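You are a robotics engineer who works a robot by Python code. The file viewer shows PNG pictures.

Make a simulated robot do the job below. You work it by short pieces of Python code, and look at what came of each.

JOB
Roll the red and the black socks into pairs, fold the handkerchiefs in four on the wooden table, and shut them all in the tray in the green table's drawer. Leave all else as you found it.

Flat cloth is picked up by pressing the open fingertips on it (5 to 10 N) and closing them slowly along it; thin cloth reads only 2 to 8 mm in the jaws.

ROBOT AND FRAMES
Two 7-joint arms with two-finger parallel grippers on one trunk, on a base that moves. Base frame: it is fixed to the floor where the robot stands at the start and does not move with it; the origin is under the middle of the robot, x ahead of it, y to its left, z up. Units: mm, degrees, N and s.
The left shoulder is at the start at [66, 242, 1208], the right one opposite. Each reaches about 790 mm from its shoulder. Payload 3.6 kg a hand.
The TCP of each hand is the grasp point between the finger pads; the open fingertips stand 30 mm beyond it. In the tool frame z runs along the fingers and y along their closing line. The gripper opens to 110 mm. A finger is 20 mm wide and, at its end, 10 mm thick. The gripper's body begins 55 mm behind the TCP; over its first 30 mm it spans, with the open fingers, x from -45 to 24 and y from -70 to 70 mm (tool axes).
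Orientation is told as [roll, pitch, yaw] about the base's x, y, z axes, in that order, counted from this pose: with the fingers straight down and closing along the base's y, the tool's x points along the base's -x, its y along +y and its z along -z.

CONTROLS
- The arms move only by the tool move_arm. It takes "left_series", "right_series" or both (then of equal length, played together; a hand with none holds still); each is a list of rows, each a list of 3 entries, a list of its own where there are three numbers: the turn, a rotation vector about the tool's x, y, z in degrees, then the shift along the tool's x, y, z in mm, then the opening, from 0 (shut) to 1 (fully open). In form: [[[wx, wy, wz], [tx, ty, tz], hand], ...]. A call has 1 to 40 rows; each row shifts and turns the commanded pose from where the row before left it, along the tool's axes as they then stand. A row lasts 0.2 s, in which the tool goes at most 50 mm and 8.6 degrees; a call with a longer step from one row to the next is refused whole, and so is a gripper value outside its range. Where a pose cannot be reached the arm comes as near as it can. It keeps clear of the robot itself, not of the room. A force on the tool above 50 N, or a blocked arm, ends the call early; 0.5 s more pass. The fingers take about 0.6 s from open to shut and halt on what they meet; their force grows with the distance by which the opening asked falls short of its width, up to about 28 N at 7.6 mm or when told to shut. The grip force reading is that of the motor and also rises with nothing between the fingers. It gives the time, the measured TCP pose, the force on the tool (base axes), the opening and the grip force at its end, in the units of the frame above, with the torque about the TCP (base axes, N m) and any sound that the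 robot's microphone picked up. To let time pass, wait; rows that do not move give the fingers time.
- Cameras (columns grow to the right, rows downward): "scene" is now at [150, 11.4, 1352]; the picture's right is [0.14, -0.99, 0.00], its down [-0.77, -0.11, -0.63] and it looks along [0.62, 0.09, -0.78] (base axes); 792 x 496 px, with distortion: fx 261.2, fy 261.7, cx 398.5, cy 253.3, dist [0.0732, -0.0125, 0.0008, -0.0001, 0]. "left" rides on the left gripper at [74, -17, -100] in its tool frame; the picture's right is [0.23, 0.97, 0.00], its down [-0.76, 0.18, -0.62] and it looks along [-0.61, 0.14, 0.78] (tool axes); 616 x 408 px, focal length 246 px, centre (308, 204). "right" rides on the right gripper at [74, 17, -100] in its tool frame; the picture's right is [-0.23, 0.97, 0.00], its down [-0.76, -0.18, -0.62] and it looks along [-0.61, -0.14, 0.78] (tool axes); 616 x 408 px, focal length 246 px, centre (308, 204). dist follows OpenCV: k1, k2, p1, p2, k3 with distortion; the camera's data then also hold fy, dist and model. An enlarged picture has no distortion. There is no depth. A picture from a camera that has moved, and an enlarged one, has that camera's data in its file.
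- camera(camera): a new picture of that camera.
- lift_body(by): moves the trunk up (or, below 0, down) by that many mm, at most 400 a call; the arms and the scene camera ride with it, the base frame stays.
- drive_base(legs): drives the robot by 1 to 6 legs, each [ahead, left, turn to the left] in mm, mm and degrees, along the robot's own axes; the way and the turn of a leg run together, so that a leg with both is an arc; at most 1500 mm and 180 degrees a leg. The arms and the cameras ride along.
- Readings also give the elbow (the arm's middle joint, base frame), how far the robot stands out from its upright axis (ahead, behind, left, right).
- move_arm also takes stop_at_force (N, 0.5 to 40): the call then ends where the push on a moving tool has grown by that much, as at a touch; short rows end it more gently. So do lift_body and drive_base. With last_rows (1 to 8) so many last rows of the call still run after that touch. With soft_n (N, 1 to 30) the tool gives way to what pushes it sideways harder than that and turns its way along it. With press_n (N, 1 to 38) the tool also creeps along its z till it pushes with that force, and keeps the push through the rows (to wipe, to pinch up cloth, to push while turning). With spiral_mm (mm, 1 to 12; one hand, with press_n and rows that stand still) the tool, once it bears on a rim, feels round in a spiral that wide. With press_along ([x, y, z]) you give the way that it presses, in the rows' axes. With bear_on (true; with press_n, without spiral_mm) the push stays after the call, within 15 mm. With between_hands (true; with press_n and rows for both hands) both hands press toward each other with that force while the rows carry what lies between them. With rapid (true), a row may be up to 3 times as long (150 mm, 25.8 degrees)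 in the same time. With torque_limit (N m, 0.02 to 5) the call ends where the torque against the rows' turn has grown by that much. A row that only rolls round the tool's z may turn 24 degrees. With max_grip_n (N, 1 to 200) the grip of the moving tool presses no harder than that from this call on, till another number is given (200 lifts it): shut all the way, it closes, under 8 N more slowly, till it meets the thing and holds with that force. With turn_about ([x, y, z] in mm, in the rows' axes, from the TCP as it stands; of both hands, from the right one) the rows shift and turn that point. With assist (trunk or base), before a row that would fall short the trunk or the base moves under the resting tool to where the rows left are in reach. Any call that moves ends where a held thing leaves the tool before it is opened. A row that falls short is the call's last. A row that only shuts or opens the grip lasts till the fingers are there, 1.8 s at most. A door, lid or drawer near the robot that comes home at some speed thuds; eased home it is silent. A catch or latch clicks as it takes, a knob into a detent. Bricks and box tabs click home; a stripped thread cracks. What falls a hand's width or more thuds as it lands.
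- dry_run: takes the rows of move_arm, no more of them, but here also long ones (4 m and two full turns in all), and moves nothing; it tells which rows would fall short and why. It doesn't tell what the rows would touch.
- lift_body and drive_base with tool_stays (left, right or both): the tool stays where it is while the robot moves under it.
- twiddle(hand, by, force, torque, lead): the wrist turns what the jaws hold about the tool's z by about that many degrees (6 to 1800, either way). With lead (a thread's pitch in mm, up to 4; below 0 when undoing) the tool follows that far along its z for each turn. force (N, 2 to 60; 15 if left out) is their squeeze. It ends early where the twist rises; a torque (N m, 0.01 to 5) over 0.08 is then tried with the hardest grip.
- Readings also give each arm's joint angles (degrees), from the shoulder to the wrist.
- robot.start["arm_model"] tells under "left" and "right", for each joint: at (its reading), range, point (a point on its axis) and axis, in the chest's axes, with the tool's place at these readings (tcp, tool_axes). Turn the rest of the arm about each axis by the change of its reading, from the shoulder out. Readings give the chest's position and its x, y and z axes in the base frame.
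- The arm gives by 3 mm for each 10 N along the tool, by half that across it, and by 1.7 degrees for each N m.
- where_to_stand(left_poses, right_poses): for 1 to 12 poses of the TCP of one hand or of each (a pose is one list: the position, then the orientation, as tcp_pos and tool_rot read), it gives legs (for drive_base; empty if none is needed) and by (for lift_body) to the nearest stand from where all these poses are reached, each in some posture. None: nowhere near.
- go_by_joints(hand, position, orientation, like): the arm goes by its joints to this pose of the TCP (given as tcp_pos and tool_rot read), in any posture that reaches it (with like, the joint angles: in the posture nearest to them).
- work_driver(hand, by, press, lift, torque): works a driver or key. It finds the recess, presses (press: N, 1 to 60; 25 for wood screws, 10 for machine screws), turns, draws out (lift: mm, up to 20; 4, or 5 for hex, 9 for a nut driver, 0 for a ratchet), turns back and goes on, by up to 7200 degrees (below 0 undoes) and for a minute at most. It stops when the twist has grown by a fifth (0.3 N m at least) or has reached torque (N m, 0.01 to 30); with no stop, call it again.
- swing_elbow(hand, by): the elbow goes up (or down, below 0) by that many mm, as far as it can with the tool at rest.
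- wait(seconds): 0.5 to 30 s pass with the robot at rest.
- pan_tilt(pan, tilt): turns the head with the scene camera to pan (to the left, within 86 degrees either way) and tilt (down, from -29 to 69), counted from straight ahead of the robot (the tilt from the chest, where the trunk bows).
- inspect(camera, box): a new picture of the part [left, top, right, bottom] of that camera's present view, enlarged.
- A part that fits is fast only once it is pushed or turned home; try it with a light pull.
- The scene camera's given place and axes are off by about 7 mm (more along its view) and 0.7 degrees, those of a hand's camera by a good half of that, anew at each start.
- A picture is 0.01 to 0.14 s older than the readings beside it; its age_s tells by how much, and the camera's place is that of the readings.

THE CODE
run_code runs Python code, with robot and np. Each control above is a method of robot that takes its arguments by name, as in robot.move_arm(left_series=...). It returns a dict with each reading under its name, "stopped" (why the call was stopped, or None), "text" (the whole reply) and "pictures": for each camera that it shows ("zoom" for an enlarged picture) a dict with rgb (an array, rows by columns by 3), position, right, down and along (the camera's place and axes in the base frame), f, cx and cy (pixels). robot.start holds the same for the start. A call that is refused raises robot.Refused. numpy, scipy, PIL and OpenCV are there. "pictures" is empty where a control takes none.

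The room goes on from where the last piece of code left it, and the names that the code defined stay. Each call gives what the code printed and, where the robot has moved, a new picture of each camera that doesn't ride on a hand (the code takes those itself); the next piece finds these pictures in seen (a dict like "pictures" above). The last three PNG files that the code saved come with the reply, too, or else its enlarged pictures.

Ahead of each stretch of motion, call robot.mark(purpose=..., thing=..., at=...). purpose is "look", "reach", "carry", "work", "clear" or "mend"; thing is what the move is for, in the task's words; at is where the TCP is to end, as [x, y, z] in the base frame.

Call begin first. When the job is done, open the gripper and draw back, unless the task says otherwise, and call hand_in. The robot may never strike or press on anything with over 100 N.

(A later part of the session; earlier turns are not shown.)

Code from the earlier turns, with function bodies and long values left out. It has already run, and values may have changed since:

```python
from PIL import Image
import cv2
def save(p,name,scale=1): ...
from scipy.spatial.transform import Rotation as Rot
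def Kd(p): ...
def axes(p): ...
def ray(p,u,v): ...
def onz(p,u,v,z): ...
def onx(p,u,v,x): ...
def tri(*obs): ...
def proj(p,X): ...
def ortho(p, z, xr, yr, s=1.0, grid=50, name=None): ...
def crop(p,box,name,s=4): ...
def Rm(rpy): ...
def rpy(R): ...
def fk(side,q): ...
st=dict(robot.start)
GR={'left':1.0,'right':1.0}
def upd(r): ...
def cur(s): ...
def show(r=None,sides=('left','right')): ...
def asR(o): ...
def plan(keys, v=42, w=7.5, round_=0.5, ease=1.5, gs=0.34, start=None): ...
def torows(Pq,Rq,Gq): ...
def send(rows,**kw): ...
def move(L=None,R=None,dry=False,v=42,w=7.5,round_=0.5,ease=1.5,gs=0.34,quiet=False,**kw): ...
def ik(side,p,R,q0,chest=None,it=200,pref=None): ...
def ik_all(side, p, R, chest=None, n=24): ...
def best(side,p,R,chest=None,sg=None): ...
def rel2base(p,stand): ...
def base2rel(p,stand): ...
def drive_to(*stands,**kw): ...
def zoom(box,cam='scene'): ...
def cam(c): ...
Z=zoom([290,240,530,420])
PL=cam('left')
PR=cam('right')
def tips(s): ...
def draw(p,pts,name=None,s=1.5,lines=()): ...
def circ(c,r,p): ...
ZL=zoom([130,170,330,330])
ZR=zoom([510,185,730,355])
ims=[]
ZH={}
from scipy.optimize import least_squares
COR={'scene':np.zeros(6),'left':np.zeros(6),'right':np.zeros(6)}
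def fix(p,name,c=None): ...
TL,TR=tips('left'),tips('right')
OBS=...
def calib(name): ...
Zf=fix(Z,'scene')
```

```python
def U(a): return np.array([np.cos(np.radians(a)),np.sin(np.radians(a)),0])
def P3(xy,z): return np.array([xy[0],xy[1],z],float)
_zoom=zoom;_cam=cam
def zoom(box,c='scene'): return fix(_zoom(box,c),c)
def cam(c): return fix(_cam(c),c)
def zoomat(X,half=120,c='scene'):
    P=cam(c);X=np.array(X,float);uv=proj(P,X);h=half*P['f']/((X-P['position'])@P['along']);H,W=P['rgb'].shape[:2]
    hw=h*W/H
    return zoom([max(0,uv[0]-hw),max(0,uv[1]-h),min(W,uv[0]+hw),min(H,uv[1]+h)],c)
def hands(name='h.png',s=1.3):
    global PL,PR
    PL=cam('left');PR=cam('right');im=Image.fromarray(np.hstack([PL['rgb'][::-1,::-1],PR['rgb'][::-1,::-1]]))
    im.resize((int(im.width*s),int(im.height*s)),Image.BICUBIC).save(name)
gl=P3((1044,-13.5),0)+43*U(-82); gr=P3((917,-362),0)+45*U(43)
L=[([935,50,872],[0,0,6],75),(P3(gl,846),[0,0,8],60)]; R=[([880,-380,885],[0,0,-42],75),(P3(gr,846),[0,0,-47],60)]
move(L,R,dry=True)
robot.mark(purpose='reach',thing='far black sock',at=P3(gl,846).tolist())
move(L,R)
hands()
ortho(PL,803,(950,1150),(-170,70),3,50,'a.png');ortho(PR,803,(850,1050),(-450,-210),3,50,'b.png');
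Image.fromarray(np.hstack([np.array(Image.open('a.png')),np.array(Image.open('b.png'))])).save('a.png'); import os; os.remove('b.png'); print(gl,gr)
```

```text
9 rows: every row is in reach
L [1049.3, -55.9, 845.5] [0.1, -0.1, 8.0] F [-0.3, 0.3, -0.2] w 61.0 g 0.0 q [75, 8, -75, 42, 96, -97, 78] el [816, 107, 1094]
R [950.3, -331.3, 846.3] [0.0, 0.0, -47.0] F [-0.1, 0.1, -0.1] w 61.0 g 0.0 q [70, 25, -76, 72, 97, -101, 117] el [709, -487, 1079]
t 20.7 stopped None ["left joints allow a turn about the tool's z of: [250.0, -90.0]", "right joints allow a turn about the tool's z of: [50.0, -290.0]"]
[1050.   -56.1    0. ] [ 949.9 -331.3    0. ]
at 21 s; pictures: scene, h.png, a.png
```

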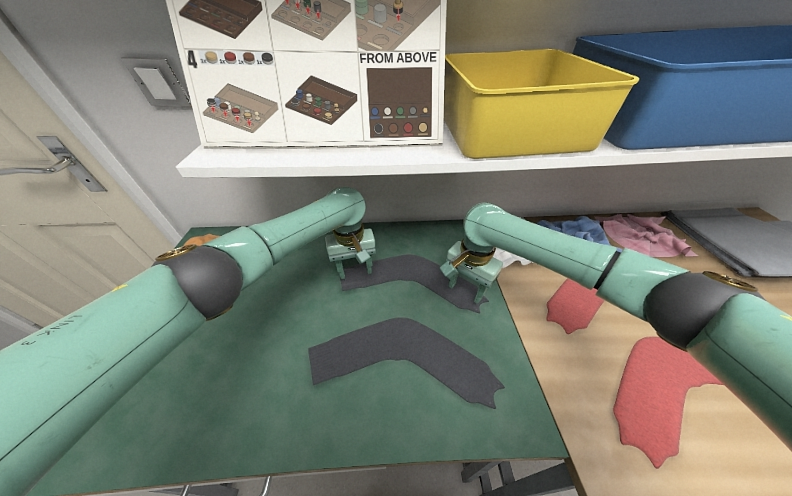

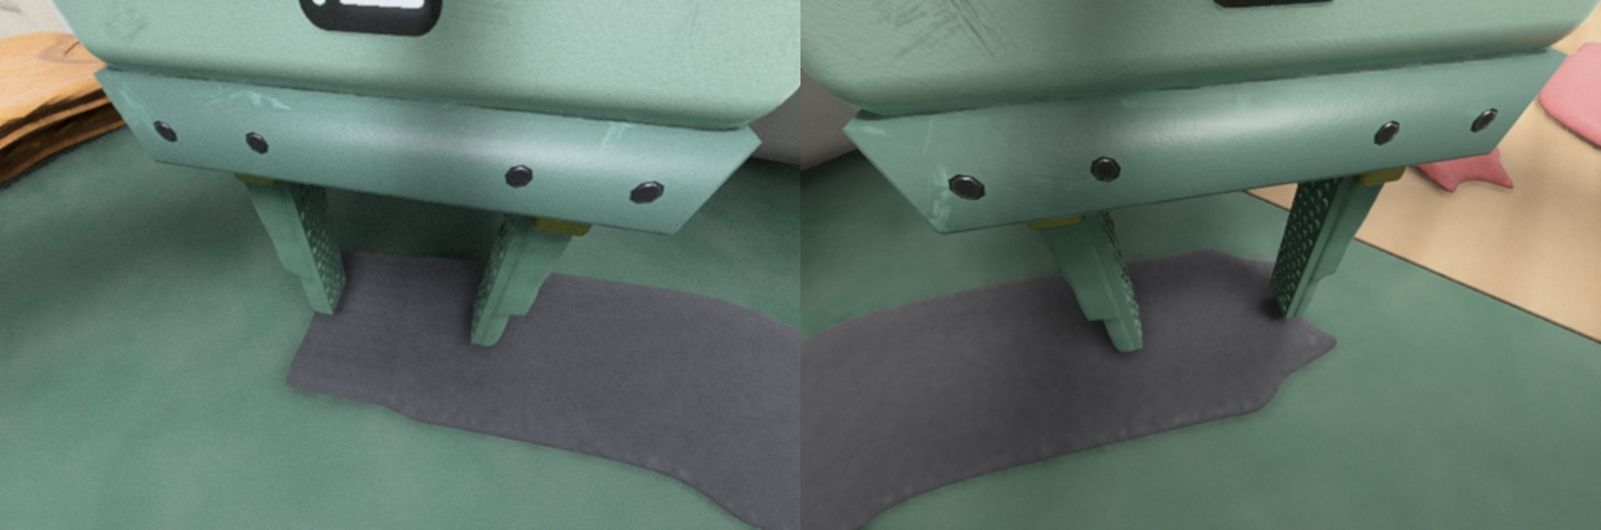

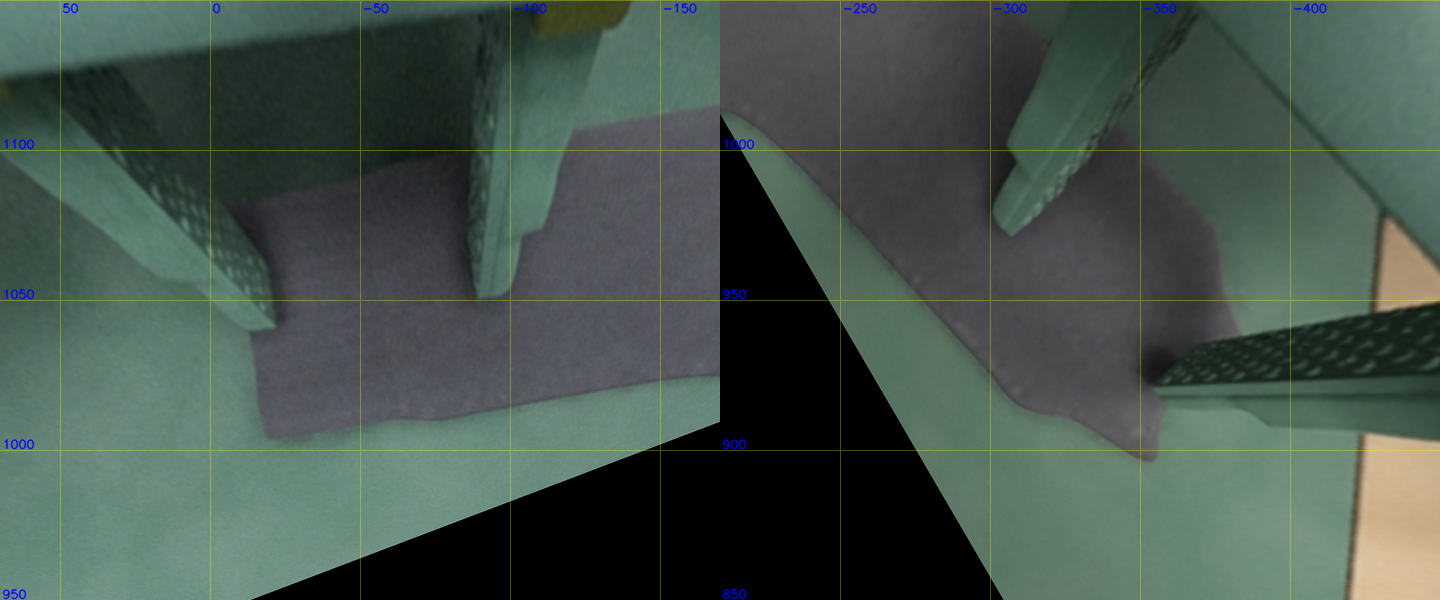

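```python
def still(s,n): return [[[0,0,0],[0,0,0],GR[s]] for _ in range(n)]
def pinch(shift,n=10,f=7,pre=5,to=0.0,post=2,look=False):
    # shift: {side: mm along tool y while closing}
    if pre:
        r=send({s:still(s,pre) for s in shift},press_n=f); show(r,tuple(shift))
    rows={s:[[[0,0,0],[0,shift[s]/n,0],GR[s]+(to-GR[s])*(i+1)/n] for i in range(n)]+[[[0,0,0],[0,0,0],to]]*post for s in shift}
    r=send(rows,press_n=f); show(r,tuple(shift)); return r
robot.mark(purpose='reach',thing='far black sock',at=[1053,-83,832])
pinch({'left':-27,'right':27})
hands()
save(zoomat([1020,-200,810],170),'a.png',1.5)
```

```text
L [1049.7, -56.6, 834.1] [-0.1, -0.2, 7.9] F [0.7, -0.2, 3.6] w 58.2 g 0.9 q [74, 7, -75, 39, 95, -94, 75] el [814, 100, 1090]
R [949.7, -331.5, 833.6] [0.2, -0.1, -47.0] F [0.9, -0.2, 3.2] w 59.8 g 0.2 q [69, 24, -76, 71, 95, -99, 115] el [707, -484, 1072]
t 22.3 stopped None ["left joints allow a turn about the tool's z of: [240.0, -90.0]", "right joints allow a turn about the tool's z of: [60.0, -280.0]"]
L [1053.1, -81.6, 833.6] [0.4, -0.1, 8.1] F [-1.3, 2.9, 7.9] w 2.5 g 28.0 q [76, -3, -74, 24, 93, -92, 69] el [808, 50, 1101]
R [968.4, -313.6, 833.5] [-0.3, -0.2, -46.9] F [-4.1, -2.6, 5.8] w 3.2 g 28.2 q [70, 18, -76, 63, 95, -99, 113] el [722, -455, 1074]
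t 25.0 stopped None ["left joints allow a turn about the tool's z of: [240.0, -100.0]", "right joints allow a turn about the tool's z of: [60.0, -280.0]"]
at 25 s; pictures: scene, h.png, a.png
```

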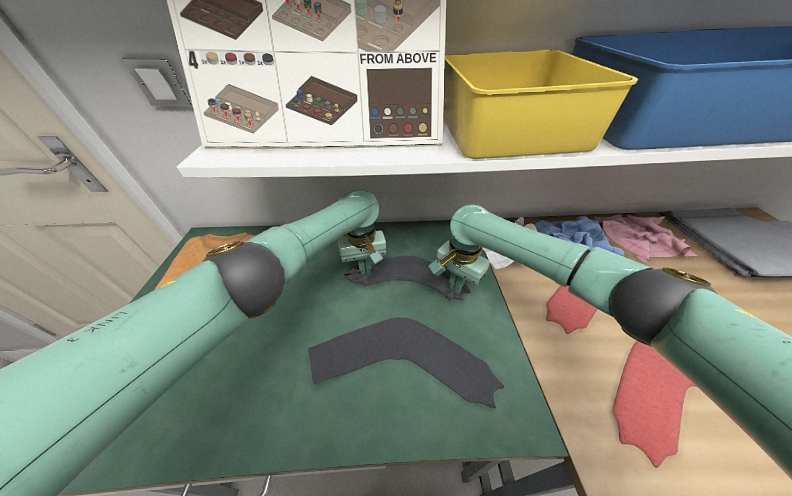

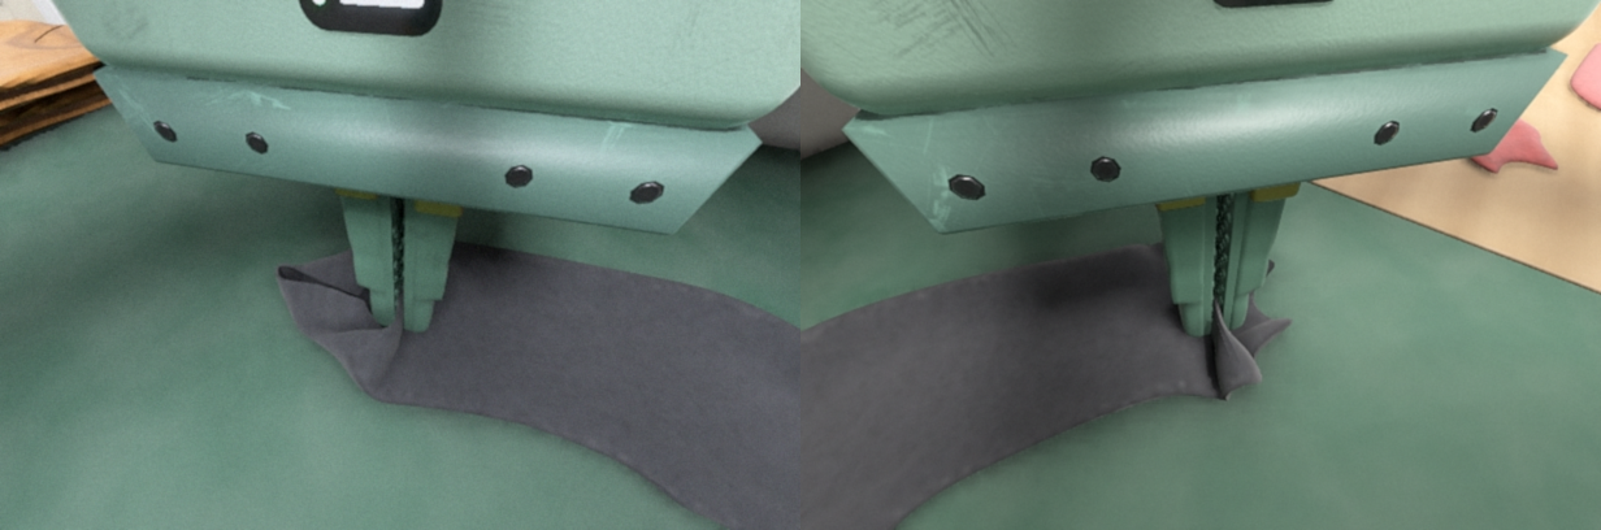

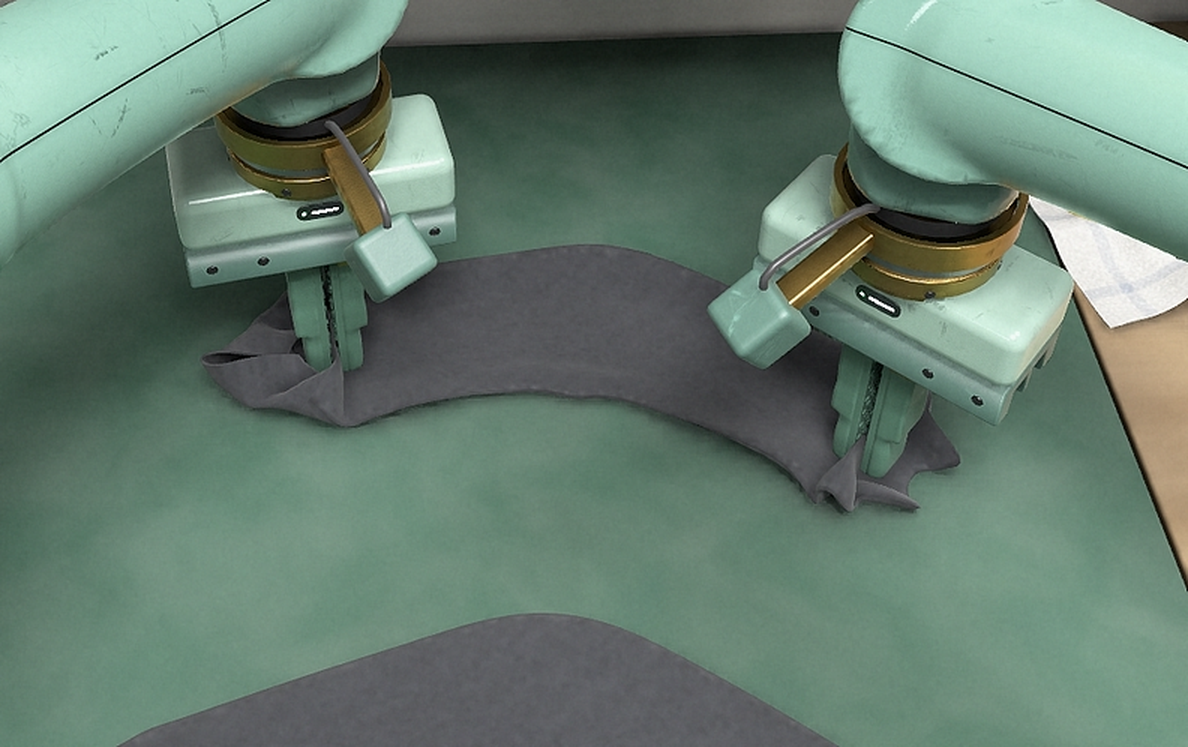

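```python
ZT=800.5
def tool(yaw,tilt=0,tdir=0):
    # fingers lean by tilt degrees towards the compass direction tdir
    return Rot.from_rotvec(-np.radians(tilt)*U(tdir+90)).as_matrix()@Rm([0,0,yaw])
def attip(p,R): return np.array(p,float)-30*R[:,2]
print(tool(0,15,0)[:,2])
def key(tip,yaw,tilt=0,tdir=0,g=None):
    R=tool(yaw,tilt,tdir);return (attip(tip,R),R,g)
tl=np.array([836.4,-28.6,0]);tr=np.array([766.6,-263.6,0]);nn=U(-16.5)
L=[key([1025,-78,825],8.5,6),key([980,-68,860],9.5,15),key(tl+88*nn+[0,0,888],11.7,12),key(tl+45*nn+[0,0,850],11.7,5)]
R=[key([942,-308,825],-46.5,4),key([902,-300,860],-45.5,8),key(tr+88*nn+[0,0,888],-43.3,6),key(tr+45*nn+[0,0,850],-43.3,3)]
move(L,R,dry=True,v=22)
robot.mark(purpose='carry',thing='far black sock',at=P3(tl,838).tolist())
move(L,R,v=22)
hands()
save(zoomat([830,-150,820],170),'a.png',1.5)
```

```text
[ 0.3 -0.  -1. ]
12 rows: every row is in reach
L [876.9, -42.2, 876.3] [-1.2, -4.8, 11.6] F [0.2, -0.2, -0.3] w 2.5 g 28.0 q [71, 33, -84, 108, 95, -106, 127] el [793, 240, 1086]
R [809.1, -275.7, 877.9] [2.5, -1.9, -43.7] F [-0.2, 0.2, -0.1] w 3.2 g 28.3 q [69, 36, -84, 115, 96, -106, 148] el [675, -539, 1084]
t 27.8 stopped None ["left joints allow a turn about the tool's z of: [300.0, -40.0]", "right joints allow a turn about the tool's z of: [20.0, -320.0]"]
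at 28 s; pictures: scene, h.png, a.png
```

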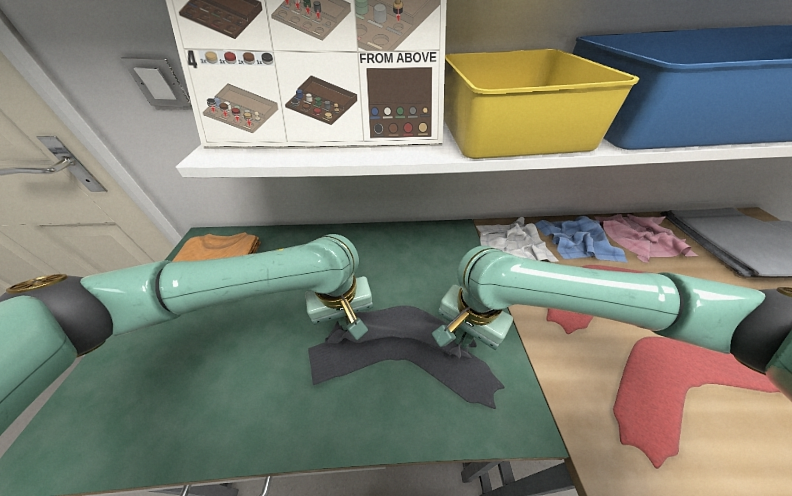

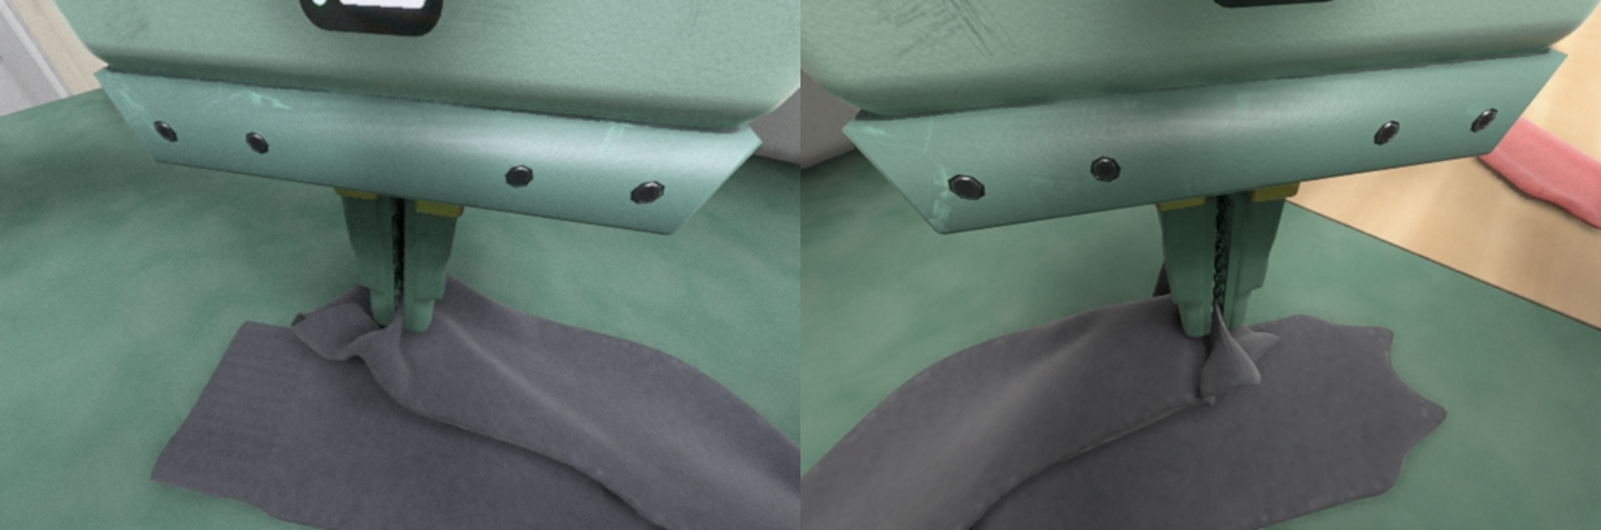

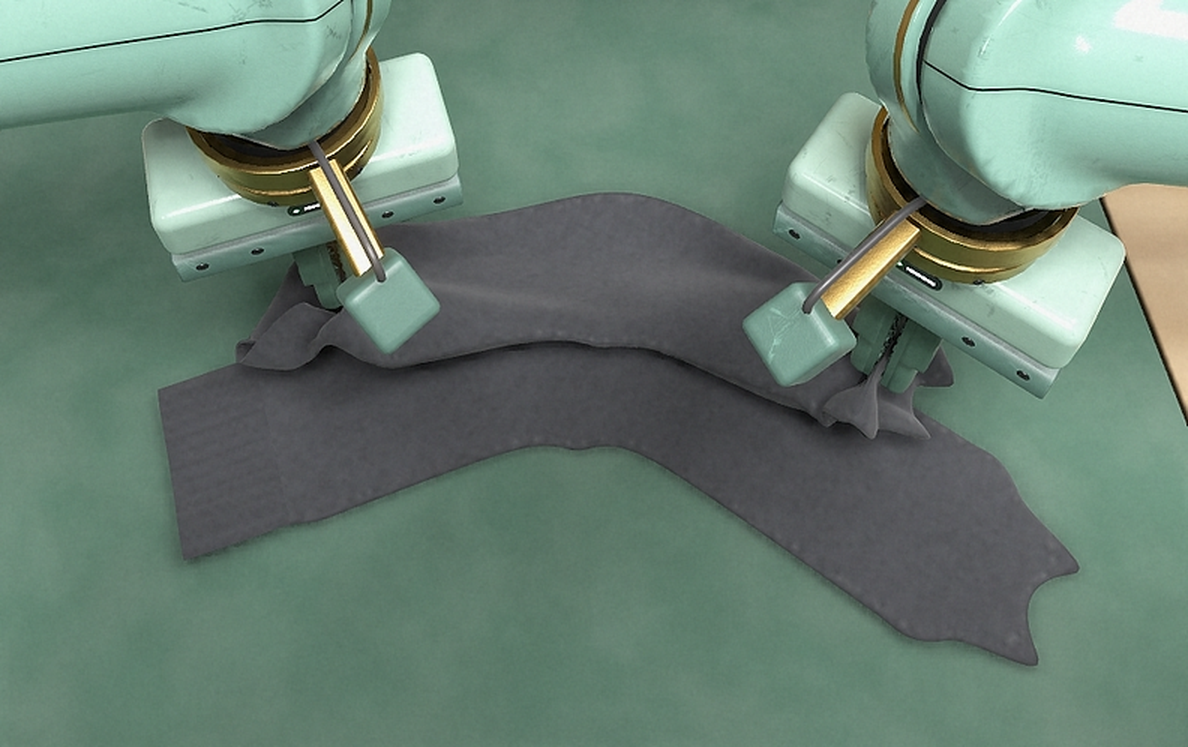

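```python
move([key(P3(tl,809),11.7)],[key(P3(tr,809),-43.3)],v=18)
robot.mark(purpose='clear',thing='far black sock',at=[830,0,870])
L=[key(P3(tl+20*U(101.7),809),11.7,g=45),key(P3(tl+32*U(101.7),835),11.7,g=55)]
R=[key(P3(tr-20*U(46.7),809),-43.3,g=45),key(P3(tr-32*U(46.7),835),-43.3,g=55)]
move(L,R,v=12,gs=0.15)
hands()
Z=zoomat([810,-150,805],170);save(Z,'a.png',1.5)
```

```text
L [836.4, -28.1, 839.3] [-0.1, -0.3, 11.8] F [0.5, 0.0, 0.3] w 2.5 g 28.0 q [66, 35, -86, 110, 92, -103, 128] el [777, 253, 1067]
R [767.1, -263.9, 838.8] [0.1, -0.3, -43.4] F [0.1, 0.1, 0.1] w 3.2 g 28.4 q [64, 35, -88, 117, 91, -105, 151] el [665, -533, 1061]
t 29.3 stopped None ["left joints allow a turn about the tool's z of: [300.0, -40.0]", "right joints allow a turn about the tool's z of: [20.0, -320.0]"]
L [830.6, 2.8, 864.7] [0.0, 0.2, 11.7] F [-0.1, 0.0, -0.2] w 53.5 g 0.1 q [68, 42, -86, 117, 97, -104, 128] el [770, 285, 1086]
R [745.1, -287.2, 864.6] [-0.1, 0.1, -42.9] F [-0.1, 0.2, -0.1] w 53.2 g 0.0 q [67, 41, -88, 125, 94, -107, 153] el [651, -560, 1080]
t 31.1 stopped None ["left joints allow a turn about the tool's z of: [300.0, -40.0]", "right joints allow a turn about the tool's z of: [20.0, -330.0]"]
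at 31 s; pictures: scene, h.png, a.png
```

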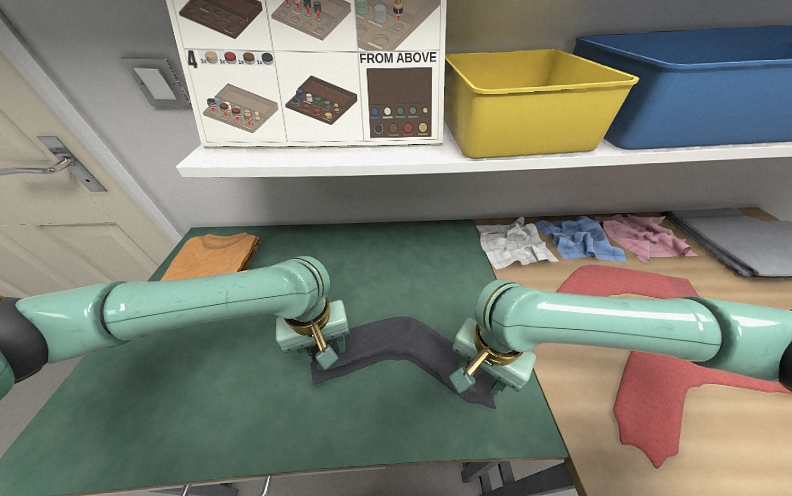

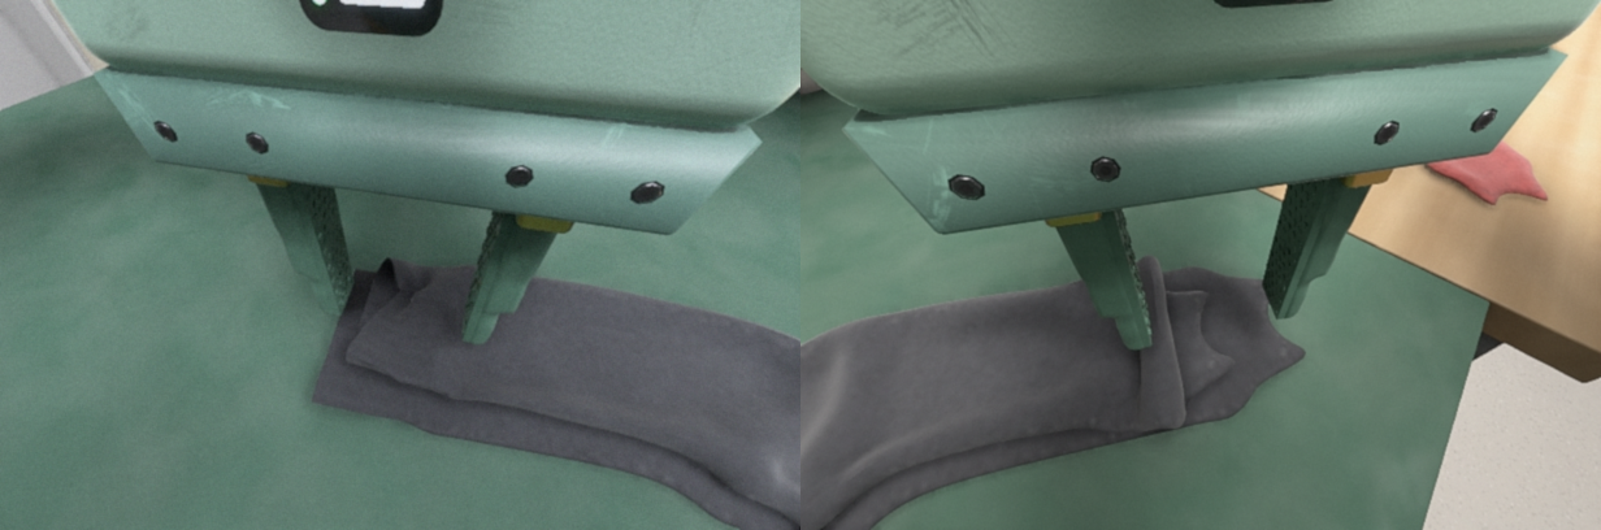

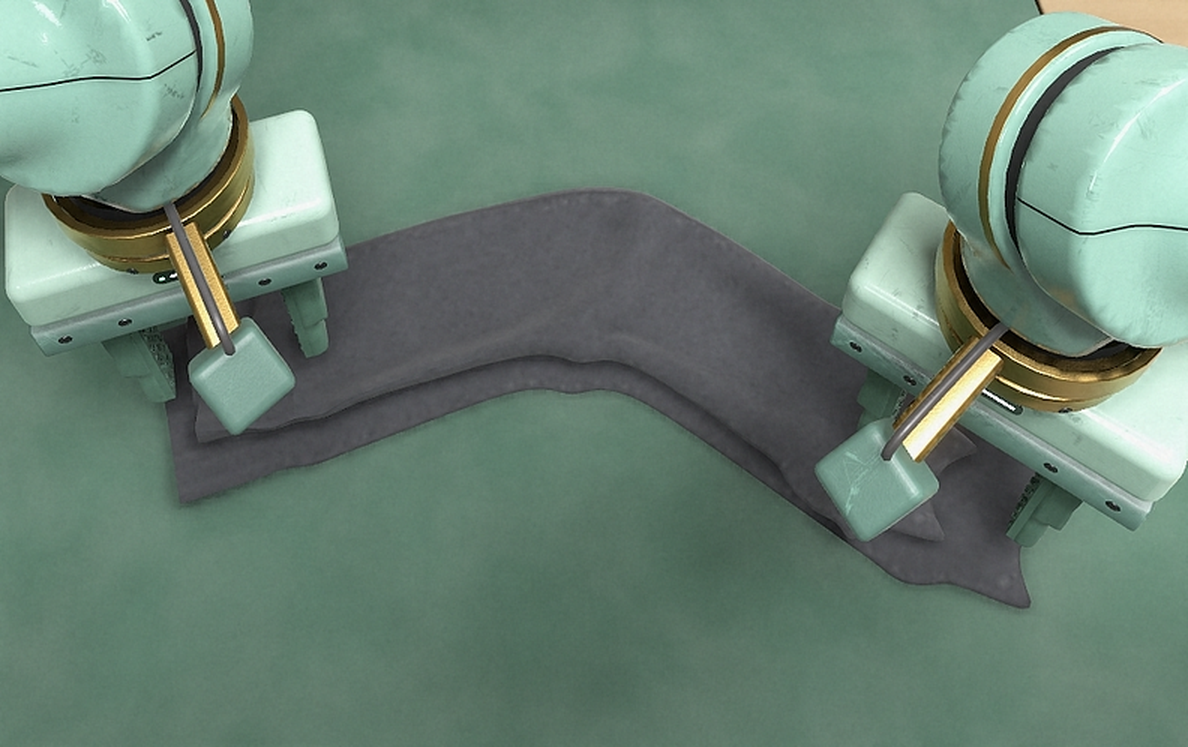

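```python
ortho(Z,806,(660,940),(-400,80),2.6,50,'a.png')
ortho(PR,808,(680,860),(-380,-180),4,20,'b.png')
def maxtilt(s,tip,d,sg=-1,flip=0):
    out=[]
    for t in (-45,-30,0,20,30,40,50):
        R=tool(d-90+flip,t,d+180);b=best(s,attip(tip,R),R,sg=sg);out.append('%d:%s'%(t,int(b[1]) if b else '-'))
    return ' '.join(out)
for tip,d in (([745,-290,815],47),([790,-240,825],47),([845,-170,830],65),([855,-110,830],95),([840,-40,830],102),([825,20,830],102)):
    print(tip,d,'L',maxtilt('left',tip,d),'| R',maxtilt('right',tip,d))
zz=zoomat([760,-275,812],45,'right');Image.fromarray(zz['rgb'][::-1,::-1]).resize((1232,816)).save('c.png')
```

```text
[745, -290, 815] 47 L -45:- -30:- 0:- 20:- 30:24 40:27 50:29 | R -45:12 -30:10 0:20 20:22 30:22 40:21 50:16
[790, -240, 825] 47 L -45:- -30:- 0:- 20:29 30:33 40:35 50:35 | R -45:16 -30:16 0:23 20:26 30:25 40:16 50:-
[845, -170, 830] 65 L -45:- -30:- 0:32 20:41 30:45 40:48 50:45 | R -45:33 -30:34 0:35 20:- 30:- 40:- 50:-
[855, -110, 830] 95 L -45:- -30:- 0:40 20:36 30:34 40:34 50:36 | R -45:45 -30:40 0:26 20:- 30:- 40:- 50:-
[840, -40, 830] 102 L -45:15 -30:31 0:33 20:25 30:24 40:24 50:27 | R -45:35 -30:31 0:- 20:- 30:- 40:- 50:-
[825, 20, 830] 102 L -45:25 -30:30 0:25 20:19 30:20 40:22 50:25 | R -45:28 -30:- 0:- 20:- 30:- 40:- 50:-
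at 31 s; pictures: a.png, b.png, c.png
```

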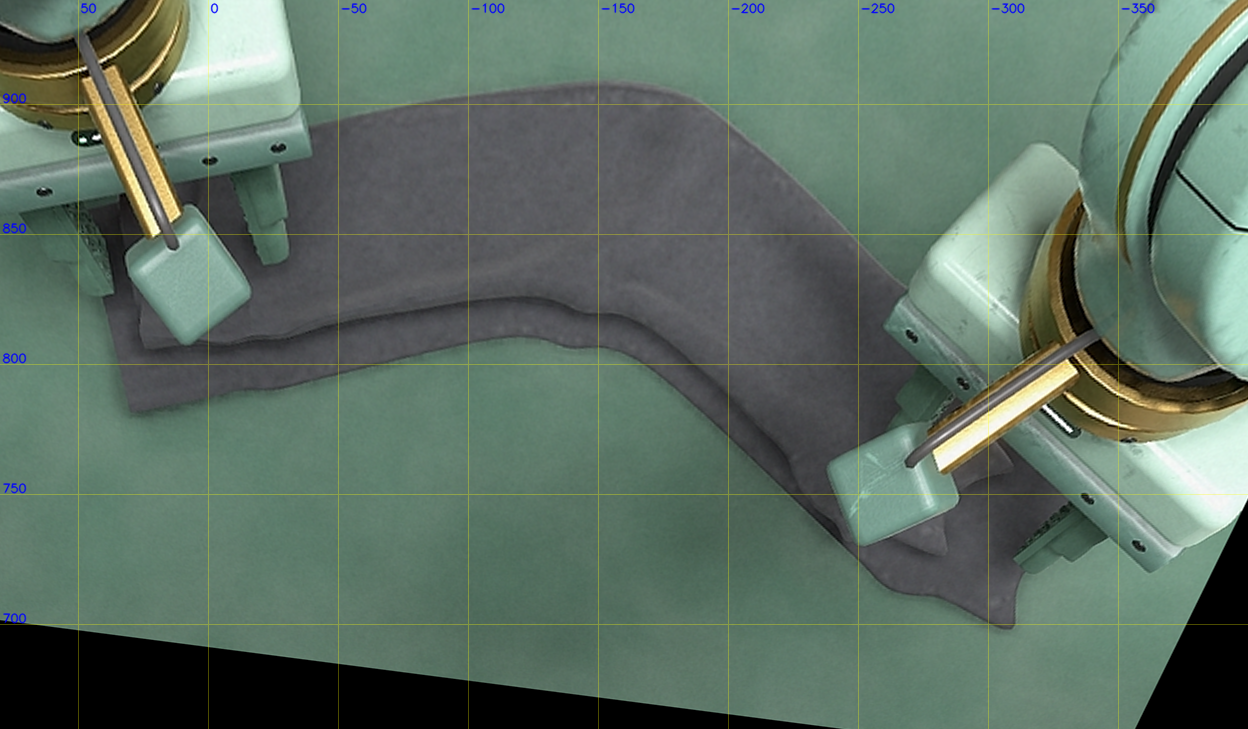

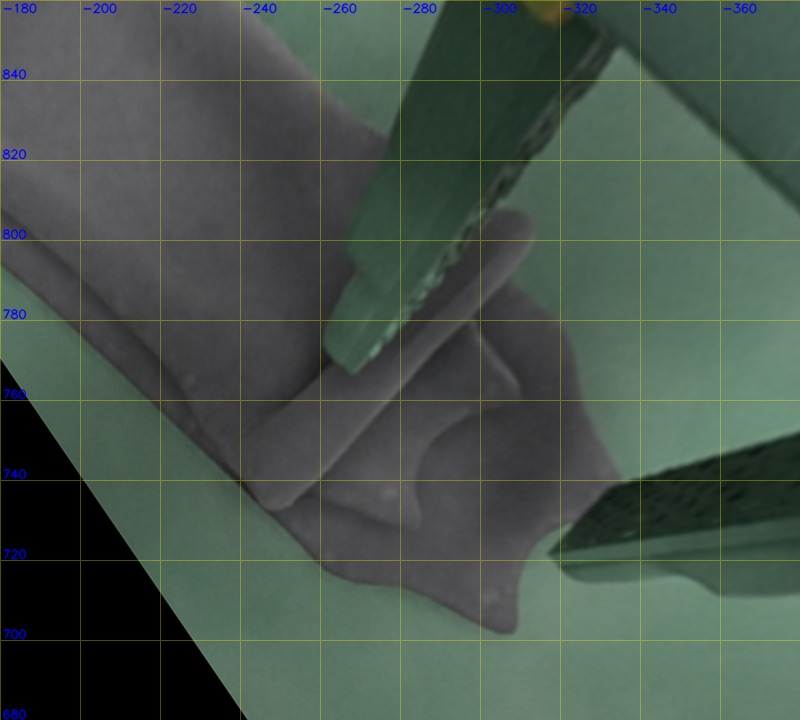

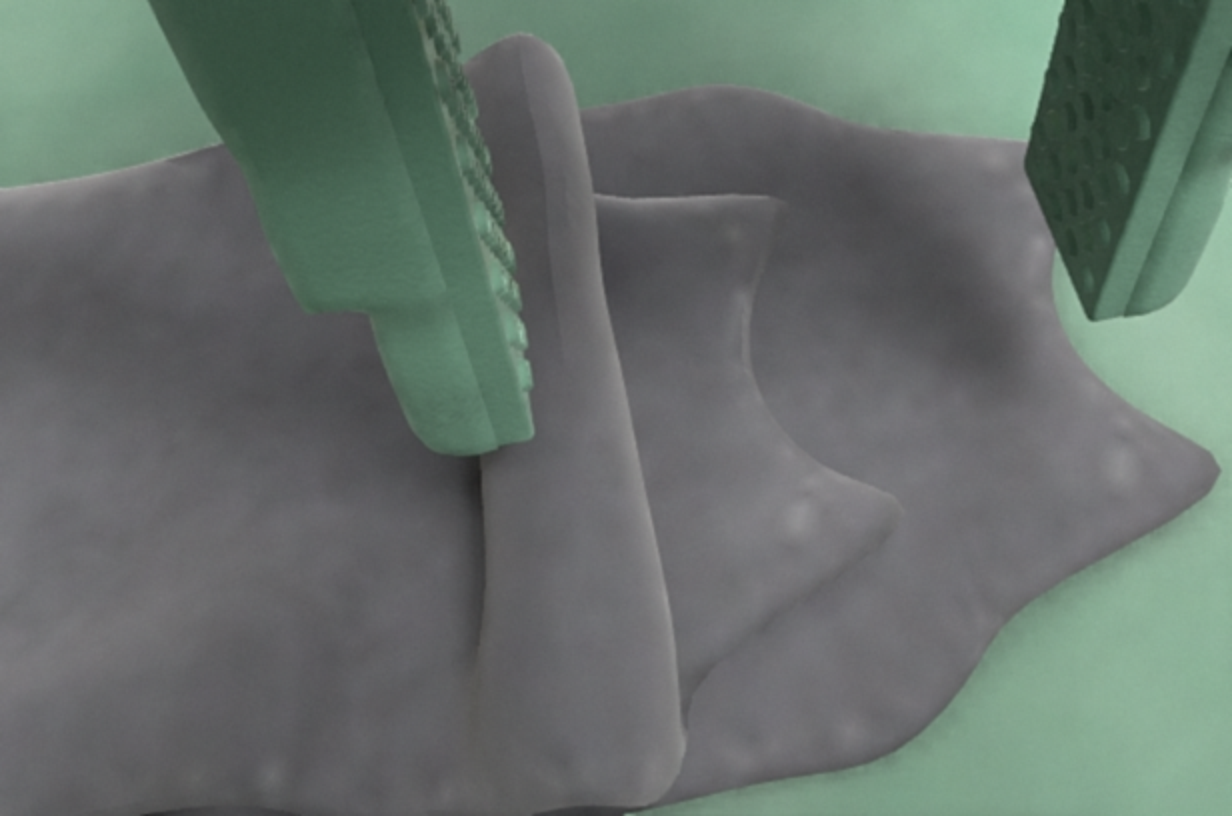

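```python
O=np.array([723,-314,0.]);D=47.
def rkey(s,z,t,g=None,O_=None,D_=None,lat=0):
    O_=O if O_ is None else O_;D_=D if D_ is None else D_
    R=tool(D_-90,t,D_+180);return (attip(O_+s*U(D_)+lat*U(D_+90)+[0,0,z],R),R,g)
def cop(s):
    F=np.array(st[s+'_contact_force']);T=np.array(st[s+'_torque'])*1000;p,R=cur(s)
    T=T-np.cross(30*R[:,2],F);return 'cop along tool y %.0f, x %.0f'%((T@R[:,0])/(F@R[:,2]),-(T@R[:,1])/(F@R[:,2]))
robot.mark(purpose='reach',thing='toes of the black socks',at=rkey(42,805,-3)[0].tolist())
move(R=[rkey(44,824,-3,62),rkey(43,810,-3,62)],v=14)
r=send({'right':still('right',5)},press_n=7);show(r,('right',));print(cop('right'))
def hz(s,X,half=60,name='c.png'):
    zz=zoomat(X,half,s);Image.fromarray(zz['rgb'][::-1,::-1]).resize((1078,714)).save(name);return zz
hz('right',[755,-283,812],55);
```

```text
R [750.7, -283.3, 840.2] [3.0, 0.2, -43.2] F [0.2, 0.0, -0.2] w 62.2 g 0.1 q [61, 42, -86, 123, 87, -102, 148] el [638, -559, 1060]
t 32.3 stopped None ["right joints allow a turn about the tool's z of: [20.0, -320.0]"]
R [751.2, -283.2, 833.7] [2.7, 0.2, -43.2] F [-1.3, -0.4, 6.5] w 62.5 g 0.3 q [60, 41, -86, 122, 86, -102, 148] el [637, -557, 1057]
t 33.5 stopped None ["right joints allow a turn about the tool's z of: [20.0, -320.0]"]
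cop along tool y -26, x -2
at 34 s; pictures: scene, c.png
```

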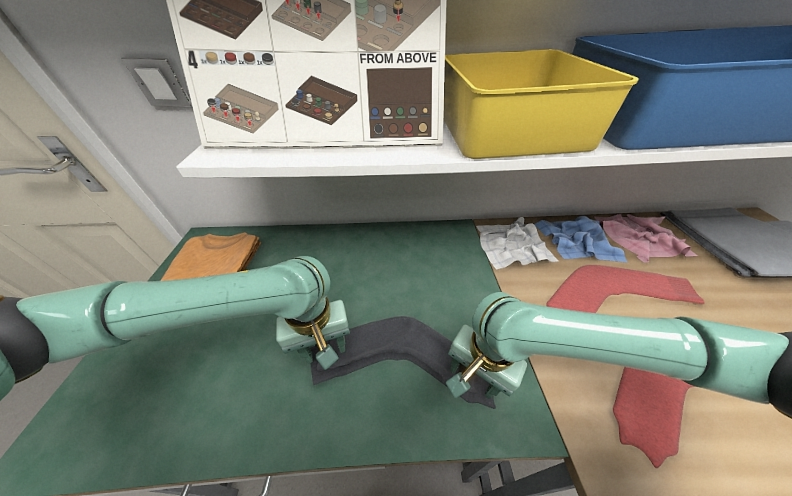

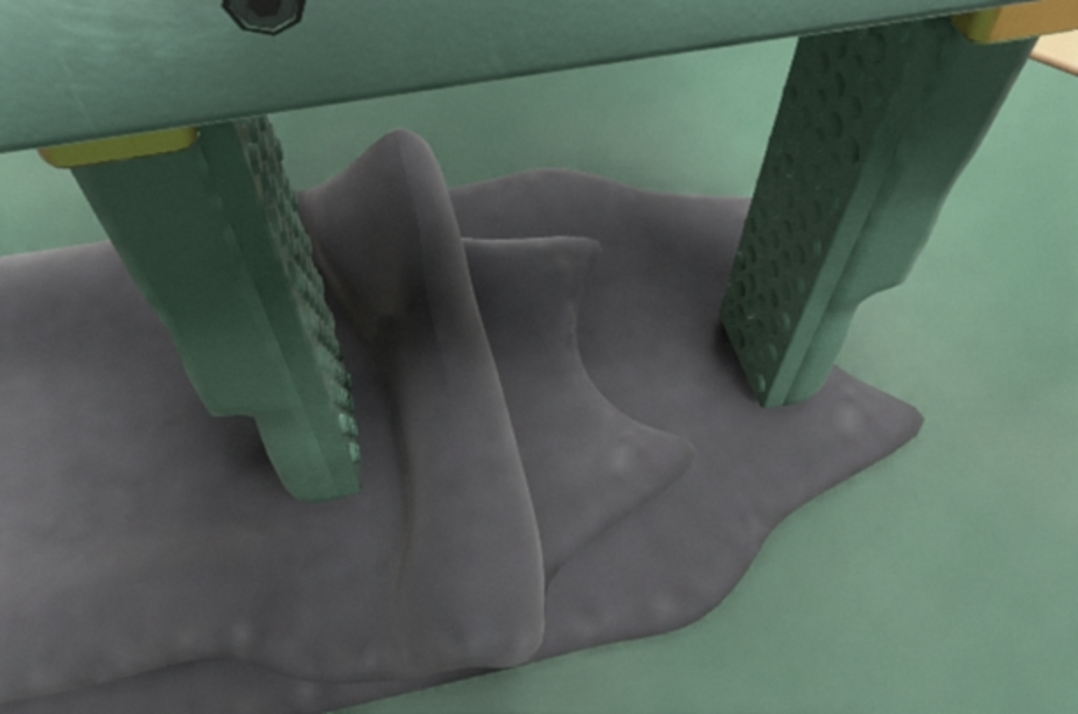

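```python
robot.mark(purpose='work',thing='black socks',at=rkey(70,805,-3)[0].tolist())
pinch({'right':27},pre=0)
hz('right',cur('right')[0]-[0,0,20],55);
```

```text
R [768.3, -264.2, 833.7] [2.8, -0.1, -43.1] F [-3.8, -2.9, 6.7] w 7.5 g 4.9 q [62, 36, -86, 117, 87, -102, 148] el [655, -538, 1053]
t 36.1 stopped None ["right joints allow a turn about the tool's z of: [20.0, -320.0]"]
at 36 s; pictures: scene, c.png
```

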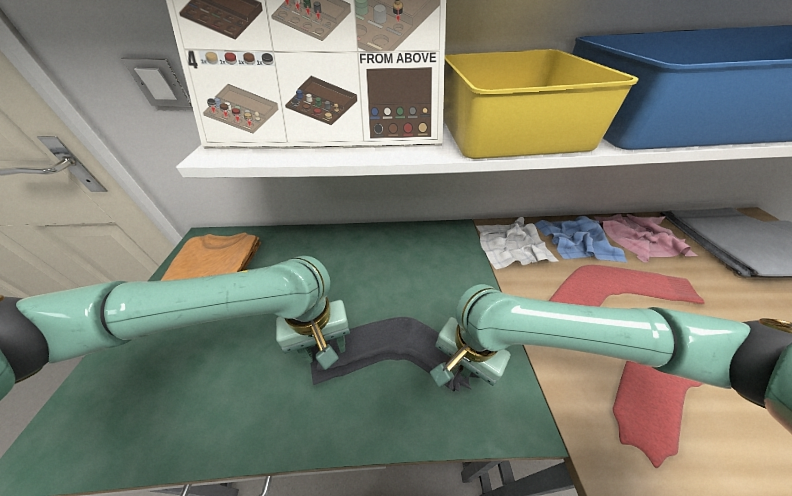

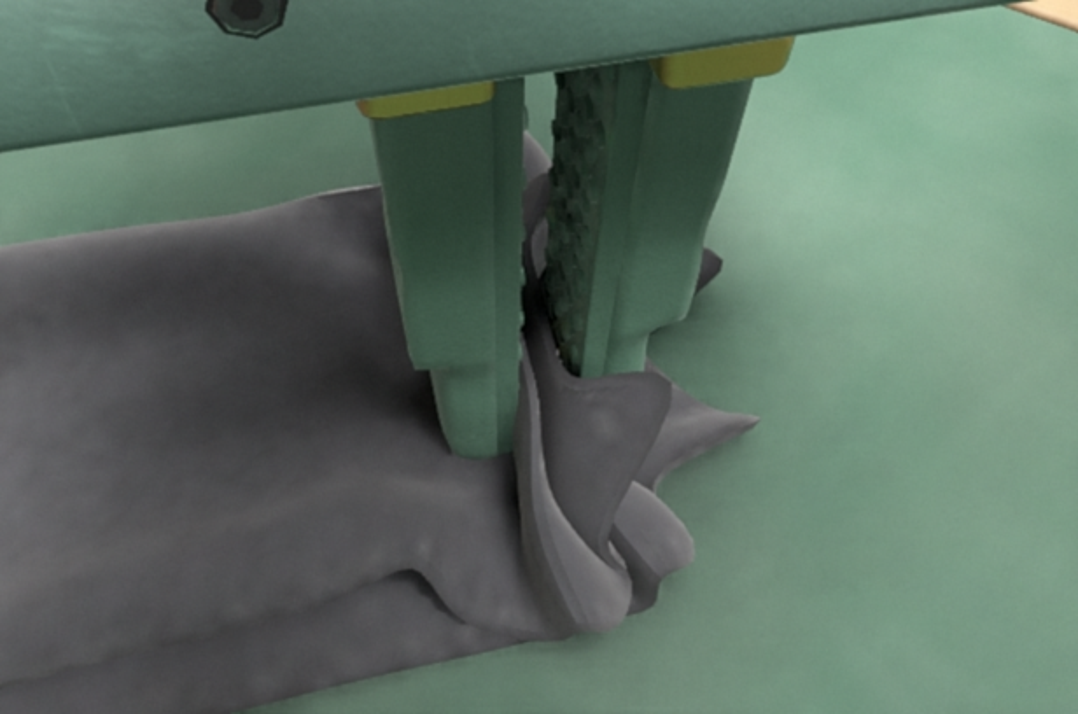

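```python
K=[rkey(70,820,6),rkey(84,838,20),rkey(108,834,33),rkey(120,816,38)]
move(R=K,dry=True,v=14)
robot.mark(purpose='work',thing='black socks',at=K[-1][0].tolist())
move(R=K,v=14)
hands()
hz('right',O+105*U(D)+[0,0,815],60);
save(zoomat(O+105*U(D)+[0,0,815],90),'a.png',1.3)
```

```text
9 rows: every row is in reach
R [818.8, -211.9, 838.5] [-38.2, 0.2, -42.9] F [-1.2, -0.5, 3.6] w 7.2 g 4.0 q [78, -2, -106, 64, 138, -133, 154] el [754, -350, 1100]
t 38.5 stopped None ["right joints allow a turn about the tool's z of: [40.0, -350.0]"]
at 39 s; pictures: scene, h.png, c.png, a.png
```

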